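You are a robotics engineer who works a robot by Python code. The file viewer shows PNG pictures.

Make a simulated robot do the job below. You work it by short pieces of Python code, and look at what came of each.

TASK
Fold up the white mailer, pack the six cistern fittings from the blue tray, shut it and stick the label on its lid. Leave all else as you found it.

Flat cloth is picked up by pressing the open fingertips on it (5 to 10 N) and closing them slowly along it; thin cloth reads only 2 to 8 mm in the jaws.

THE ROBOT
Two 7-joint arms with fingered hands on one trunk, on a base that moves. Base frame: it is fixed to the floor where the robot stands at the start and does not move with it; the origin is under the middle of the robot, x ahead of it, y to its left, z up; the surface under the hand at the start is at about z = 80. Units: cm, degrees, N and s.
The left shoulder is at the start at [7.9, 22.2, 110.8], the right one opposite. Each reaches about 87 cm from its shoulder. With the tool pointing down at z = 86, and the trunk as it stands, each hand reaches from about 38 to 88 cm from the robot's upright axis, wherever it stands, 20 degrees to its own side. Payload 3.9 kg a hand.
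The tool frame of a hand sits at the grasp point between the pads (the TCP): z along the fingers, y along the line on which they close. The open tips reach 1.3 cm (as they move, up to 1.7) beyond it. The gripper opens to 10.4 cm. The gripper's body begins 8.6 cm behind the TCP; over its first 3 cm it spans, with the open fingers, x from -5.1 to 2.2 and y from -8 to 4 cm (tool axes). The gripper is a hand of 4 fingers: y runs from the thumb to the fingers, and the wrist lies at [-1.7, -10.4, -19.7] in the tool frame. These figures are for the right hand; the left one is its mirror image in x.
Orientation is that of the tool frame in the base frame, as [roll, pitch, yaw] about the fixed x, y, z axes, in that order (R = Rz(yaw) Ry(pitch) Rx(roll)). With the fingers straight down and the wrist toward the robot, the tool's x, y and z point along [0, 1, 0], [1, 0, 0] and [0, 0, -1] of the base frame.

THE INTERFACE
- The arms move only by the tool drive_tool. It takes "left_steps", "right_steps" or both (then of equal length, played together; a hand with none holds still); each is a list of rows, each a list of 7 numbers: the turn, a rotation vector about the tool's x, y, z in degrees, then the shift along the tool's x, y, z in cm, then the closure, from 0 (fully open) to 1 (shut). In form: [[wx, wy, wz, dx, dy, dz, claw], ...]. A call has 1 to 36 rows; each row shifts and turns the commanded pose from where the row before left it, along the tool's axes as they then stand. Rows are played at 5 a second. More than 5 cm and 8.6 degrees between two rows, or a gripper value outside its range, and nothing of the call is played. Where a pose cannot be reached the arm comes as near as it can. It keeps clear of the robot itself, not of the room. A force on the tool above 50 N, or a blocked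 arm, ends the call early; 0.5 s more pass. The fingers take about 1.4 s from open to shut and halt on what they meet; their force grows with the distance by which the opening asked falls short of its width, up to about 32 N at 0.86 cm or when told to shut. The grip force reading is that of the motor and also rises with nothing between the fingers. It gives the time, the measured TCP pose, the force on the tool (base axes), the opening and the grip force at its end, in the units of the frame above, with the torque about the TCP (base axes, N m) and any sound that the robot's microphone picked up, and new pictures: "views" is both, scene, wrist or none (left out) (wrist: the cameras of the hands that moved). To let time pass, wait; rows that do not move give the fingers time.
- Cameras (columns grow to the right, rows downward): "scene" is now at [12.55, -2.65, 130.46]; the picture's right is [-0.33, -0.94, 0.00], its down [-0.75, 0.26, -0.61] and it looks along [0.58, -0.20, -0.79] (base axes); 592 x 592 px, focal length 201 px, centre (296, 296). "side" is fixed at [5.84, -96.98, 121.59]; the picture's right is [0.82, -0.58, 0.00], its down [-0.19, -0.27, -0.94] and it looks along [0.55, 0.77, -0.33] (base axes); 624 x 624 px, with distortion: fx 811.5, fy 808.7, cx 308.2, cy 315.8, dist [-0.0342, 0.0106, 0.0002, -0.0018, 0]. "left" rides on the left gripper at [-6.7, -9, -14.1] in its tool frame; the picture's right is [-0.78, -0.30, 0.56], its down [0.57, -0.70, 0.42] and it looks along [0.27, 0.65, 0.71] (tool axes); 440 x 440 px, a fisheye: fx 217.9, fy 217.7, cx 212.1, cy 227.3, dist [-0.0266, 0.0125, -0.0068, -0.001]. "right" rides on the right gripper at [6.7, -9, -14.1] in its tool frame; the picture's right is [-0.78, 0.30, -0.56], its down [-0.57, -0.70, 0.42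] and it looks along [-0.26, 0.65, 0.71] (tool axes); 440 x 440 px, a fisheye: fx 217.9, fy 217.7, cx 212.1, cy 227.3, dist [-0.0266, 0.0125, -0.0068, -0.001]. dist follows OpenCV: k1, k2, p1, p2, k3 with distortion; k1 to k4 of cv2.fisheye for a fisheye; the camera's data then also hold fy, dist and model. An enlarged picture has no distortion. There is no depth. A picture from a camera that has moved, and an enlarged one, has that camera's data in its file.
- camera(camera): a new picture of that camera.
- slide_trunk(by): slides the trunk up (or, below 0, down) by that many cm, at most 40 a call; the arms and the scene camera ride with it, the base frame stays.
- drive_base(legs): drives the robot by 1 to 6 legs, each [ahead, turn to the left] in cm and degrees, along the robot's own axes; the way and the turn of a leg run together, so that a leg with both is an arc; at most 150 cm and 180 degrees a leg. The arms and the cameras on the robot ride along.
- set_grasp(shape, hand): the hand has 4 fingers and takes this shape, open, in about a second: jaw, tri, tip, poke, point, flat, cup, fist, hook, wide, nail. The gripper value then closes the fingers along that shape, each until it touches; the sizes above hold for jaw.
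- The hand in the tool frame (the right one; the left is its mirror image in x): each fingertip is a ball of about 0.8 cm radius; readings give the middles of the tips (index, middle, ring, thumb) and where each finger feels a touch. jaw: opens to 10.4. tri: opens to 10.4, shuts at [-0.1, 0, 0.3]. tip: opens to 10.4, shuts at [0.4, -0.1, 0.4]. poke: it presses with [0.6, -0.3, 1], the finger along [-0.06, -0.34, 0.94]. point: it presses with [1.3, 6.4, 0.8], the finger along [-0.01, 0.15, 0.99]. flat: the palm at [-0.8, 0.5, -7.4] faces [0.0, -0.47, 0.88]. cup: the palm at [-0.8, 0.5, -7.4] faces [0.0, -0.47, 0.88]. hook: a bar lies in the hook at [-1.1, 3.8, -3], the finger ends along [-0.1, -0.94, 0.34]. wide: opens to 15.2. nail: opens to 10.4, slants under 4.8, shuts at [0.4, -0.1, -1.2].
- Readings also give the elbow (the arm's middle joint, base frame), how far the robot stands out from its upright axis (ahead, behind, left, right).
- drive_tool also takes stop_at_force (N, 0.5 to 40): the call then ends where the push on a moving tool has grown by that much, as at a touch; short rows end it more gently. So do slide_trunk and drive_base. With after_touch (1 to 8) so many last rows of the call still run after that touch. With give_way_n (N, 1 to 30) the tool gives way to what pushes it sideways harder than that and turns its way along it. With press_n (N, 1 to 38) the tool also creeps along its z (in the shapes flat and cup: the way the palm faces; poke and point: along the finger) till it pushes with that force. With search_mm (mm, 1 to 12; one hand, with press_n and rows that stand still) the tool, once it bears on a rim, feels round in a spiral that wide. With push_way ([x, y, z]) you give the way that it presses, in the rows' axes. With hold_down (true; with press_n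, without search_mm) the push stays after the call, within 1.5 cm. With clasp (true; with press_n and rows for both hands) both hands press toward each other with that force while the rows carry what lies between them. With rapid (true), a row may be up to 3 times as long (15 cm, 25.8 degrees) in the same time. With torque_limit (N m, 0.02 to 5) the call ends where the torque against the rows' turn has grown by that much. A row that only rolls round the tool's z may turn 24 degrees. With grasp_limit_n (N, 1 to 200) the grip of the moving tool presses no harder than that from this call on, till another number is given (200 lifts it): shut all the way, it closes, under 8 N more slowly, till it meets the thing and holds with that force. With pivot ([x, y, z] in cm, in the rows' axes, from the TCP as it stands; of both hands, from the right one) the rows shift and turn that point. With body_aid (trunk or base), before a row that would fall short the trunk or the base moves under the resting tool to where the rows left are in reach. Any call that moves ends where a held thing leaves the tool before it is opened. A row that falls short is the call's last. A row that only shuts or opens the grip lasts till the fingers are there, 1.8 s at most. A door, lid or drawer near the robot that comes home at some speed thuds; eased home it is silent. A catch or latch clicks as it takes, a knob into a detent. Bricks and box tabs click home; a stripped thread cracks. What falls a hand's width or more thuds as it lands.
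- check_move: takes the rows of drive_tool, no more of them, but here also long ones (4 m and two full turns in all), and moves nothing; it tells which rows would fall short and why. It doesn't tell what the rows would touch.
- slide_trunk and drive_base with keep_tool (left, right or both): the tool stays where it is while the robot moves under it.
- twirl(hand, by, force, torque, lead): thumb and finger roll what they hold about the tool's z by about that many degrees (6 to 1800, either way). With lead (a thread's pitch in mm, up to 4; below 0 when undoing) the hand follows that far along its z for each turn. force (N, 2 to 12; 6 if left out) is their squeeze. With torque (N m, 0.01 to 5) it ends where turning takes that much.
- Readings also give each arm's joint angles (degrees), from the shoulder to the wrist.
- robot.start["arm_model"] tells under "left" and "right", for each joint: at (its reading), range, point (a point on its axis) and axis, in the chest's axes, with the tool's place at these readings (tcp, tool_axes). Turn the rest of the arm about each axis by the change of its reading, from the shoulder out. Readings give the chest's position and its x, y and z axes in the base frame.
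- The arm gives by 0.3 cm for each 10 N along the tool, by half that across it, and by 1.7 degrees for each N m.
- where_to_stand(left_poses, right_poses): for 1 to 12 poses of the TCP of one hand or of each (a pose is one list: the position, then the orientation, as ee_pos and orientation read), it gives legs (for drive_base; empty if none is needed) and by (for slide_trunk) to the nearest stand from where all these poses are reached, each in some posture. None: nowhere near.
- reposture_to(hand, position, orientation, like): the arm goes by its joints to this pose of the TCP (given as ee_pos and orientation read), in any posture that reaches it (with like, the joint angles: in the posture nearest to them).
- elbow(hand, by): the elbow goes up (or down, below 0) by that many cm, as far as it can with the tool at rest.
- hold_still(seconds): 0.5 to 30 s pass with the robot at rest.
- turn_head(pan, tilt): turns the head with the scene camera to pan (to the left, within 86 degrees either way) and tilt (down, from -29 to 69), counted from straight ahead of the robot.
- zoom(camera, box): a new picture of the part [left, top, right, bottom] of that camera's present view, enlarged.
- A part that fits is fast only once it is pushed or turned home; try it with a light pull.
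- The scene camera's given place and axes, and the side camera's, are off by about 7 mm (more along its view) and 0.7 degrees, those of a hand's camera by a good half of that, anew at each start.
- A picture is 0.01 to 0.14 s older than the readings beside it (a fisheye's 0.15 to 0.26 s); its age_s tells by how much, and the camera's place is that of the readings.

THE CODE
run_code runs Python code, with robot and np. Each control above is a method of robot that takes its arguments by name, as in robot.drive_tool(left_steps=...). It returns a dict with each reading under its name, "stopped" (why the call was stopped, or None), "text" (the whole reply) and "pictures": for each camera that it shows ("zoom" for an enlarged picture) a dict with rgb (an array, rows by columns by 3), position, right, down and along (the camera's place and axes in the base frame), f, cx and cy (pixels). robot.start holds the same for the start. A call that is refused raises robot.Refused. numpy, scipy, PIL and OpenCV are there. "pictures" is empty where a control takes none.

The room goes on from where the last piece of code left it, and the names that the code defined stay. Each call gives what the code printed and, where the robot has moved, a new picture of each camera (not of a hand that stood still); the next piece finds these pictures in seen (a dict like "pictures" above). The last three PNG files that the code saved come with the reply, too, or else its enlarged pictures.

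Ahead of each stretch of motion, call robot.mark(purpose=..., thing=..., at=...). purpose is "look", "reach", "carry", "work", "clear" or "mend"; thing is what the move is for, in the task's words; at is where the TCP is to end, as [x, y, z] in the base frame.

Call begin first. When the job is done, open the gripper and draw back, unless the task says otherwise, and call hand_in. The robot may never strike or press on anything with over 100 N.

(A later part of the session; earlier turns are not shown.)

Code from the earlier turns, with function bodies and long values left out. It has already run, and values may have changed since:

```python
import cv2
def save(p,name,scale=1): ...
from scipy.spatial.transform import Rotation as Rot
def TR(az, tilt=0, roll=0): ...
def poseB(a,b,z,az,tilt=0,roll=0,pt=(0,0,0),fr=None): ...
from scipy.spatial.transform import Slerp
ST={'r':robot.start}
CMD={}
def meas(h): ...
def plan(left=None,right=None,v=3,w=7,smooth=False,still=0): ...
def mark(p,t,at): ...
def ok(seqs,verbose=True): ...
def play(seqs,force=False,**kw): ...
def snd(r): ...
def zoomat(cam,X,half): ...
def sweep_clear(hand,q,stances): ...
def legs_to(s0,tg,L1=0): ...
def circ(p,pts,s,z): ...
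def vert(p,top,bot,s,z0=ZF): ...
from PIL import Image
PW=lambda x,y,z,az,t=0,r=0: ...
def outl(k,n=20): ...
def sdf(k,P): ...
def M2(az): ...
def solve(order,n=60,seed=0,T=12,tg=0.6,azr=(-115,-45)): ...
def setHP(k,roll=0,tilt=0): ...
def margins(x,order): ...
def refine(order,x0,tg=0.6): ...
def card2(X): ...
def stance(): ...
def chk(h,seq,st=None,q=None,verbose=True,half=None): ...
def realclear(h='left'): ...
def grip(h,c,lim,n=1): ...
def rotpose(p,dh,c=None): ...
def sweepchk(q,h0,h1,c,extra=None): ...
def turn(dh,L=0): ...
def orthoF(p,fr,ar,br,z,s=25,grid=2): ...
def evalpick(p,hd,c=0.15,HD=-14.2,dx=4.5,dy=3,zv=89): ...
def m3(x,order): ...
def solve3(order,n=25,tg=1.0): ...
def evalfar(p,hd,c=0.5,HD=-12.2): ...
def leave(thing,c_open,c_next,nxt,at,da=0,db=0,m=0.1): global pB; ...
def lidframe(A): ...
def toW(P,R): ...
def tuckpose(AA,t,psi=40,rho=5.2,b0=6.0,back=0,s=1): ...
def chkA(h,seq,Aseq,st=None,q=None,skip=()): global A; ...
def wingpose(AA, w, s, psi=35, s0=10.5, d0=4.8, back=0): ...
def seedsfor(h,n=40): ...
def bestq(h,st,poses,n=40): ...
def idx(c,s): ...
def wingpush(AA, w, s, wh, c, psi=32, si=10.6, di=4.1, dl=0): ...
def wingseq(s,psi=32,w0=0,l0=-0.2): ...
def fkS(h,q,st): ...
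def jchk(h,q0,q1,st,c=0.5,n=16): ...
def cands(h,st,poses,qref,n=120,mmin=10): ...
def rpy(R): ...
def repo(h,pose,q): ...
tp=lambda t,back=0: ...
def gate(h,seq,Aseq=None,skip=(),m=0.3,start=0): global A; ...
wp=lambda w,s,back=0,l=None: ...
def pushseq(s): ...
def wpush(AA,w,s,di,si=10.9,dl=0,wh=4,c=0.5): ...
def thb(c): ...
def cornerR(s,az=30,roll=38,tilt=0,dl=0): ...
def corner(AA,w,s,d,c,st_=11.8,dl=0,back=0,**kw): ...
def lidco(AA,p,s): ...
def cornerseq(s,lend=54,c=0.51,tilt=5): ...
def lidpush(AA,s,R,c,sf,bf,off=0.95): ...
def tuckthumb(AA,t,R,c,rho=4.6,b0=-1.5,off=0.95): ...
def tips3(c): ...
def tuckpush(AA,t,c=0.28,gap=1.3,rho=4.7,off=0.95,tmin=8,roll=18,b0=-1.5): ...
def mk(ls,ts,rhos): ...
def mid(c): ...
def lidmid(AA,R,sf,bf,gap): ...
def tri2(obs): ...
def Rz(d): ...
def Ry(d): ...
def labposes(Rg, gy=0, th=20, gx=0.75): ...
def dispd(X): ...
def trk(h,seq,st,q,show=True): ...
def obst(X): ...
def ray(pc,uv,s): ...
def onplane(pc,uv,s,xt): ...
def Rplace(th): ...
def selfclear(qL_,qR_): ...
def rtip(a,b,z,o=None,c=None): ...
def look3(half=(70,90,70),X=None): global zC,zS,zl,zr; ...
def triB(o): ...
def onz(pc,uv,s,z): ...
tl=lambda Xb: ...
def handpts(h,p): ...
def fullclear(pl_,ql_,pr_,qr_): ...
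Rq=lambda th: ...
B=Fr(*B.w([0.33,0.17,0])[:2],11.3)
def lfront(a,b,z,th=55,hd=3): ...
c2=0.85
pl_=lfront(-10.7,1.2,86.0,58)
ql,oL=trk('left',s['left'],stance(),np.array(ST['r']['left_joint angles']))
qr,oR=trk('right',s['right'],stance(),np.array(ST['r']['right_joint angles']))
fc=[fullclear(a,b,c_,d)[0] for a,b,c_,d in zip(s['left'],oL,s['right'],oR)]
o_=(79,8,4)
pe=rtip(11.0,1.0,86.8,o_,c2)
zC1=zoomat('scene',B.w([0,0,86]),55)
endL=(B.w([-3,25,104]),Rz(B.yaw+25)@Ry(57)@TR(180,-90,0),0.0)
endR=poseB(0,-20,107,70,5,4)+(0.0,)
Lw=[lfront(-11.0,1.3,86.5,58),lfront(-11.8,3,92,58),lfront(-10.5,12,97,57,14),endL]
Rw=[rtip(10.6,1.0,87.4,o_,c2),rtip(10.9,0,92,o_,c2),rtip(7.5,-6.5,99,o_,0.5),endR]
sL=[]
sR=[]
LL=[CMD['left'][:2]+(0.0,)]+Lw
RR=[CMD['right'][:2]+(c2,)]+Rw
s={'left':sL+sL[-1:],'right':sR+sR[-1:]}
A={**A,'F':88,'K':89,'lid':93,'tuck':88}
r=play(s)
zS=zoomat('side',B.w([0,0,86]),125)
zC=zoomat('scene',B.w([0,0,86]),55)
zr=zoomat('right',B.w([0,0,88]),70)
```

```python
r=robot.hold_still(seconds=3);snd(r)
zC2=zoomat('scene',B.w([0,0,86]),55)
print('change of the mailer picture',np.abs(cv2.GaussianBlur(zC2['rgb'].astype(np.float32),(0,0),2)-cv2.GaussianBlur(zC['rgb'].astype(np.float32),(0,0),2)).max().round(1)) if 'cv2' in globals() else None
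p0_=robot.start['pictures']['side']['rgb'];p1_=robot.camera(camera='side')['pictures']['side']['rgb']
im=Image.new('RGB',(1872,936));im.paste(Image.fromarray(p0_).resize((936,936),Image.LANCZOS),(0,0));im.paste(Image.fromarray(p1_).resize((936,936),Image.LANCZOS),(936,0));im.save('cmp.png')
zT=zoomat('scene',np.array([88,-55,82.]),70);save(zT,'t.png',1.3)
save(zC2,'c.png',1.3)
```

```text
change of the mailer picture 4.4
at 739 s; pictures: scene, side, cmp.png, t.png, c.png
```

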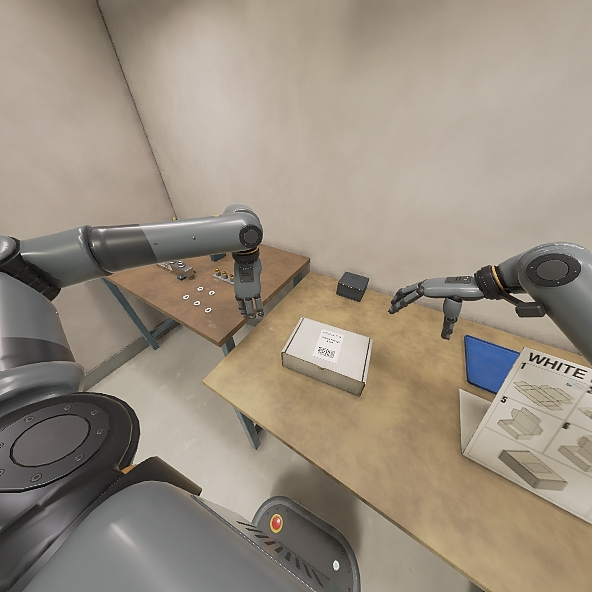

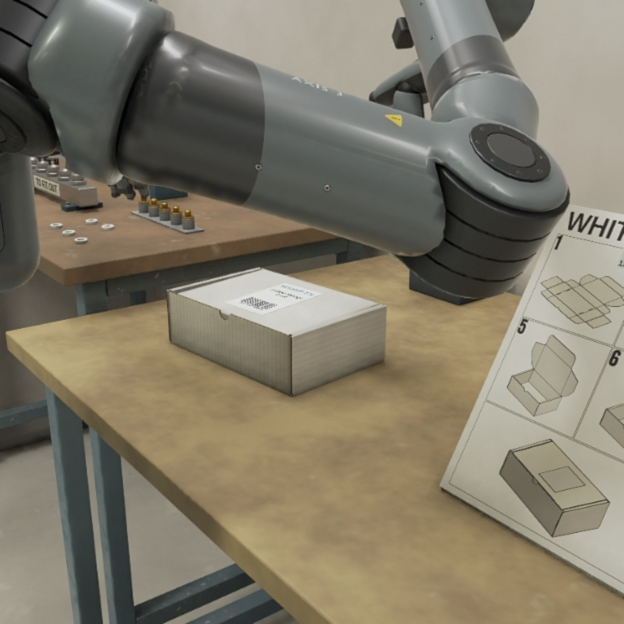

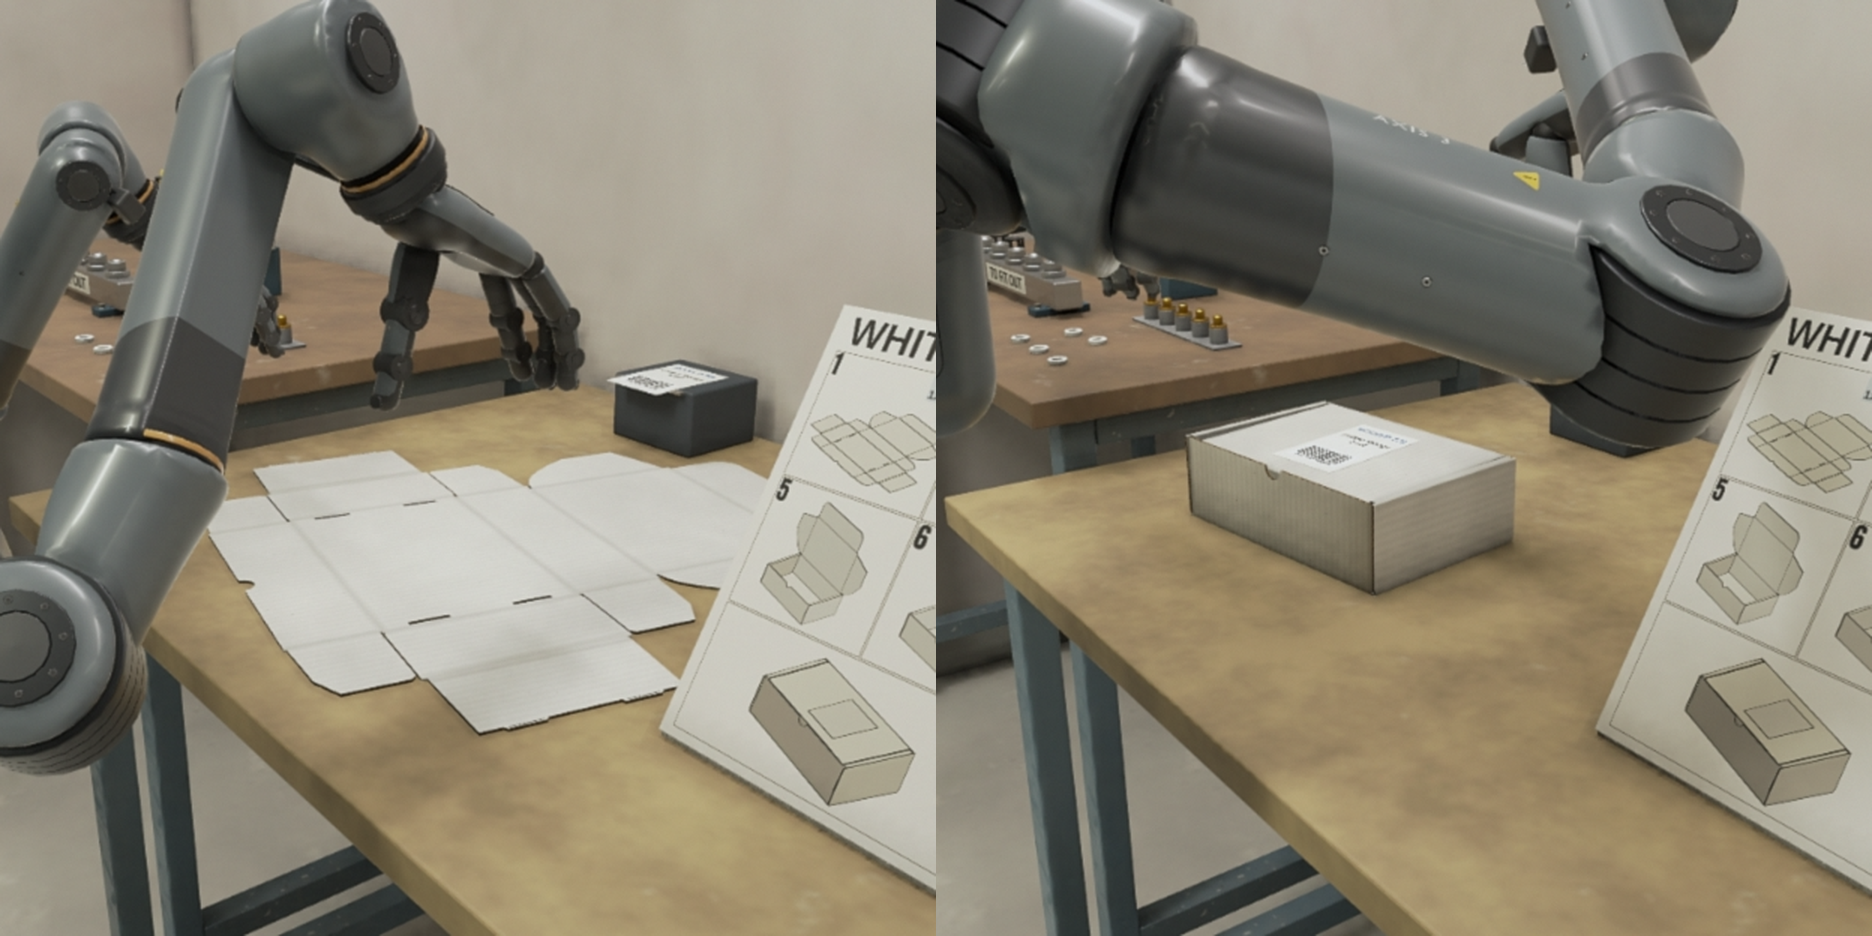

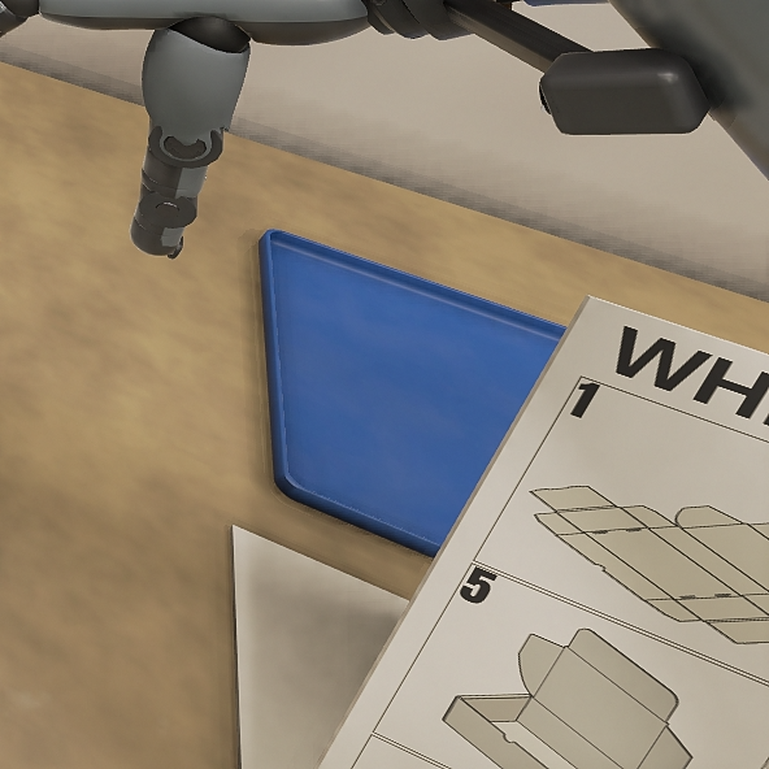

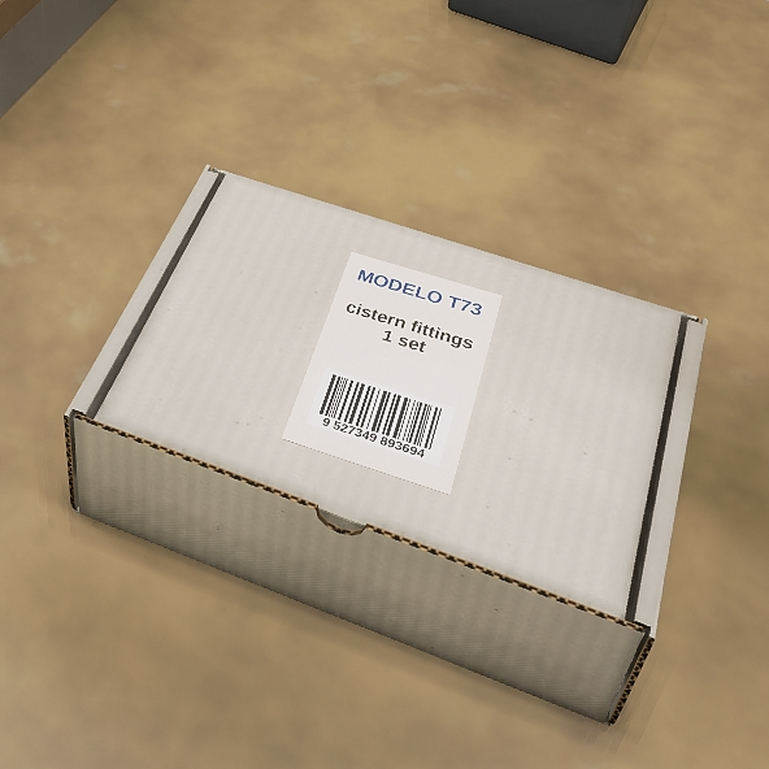

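Request:
hand_in()

```text
Handed in.
```

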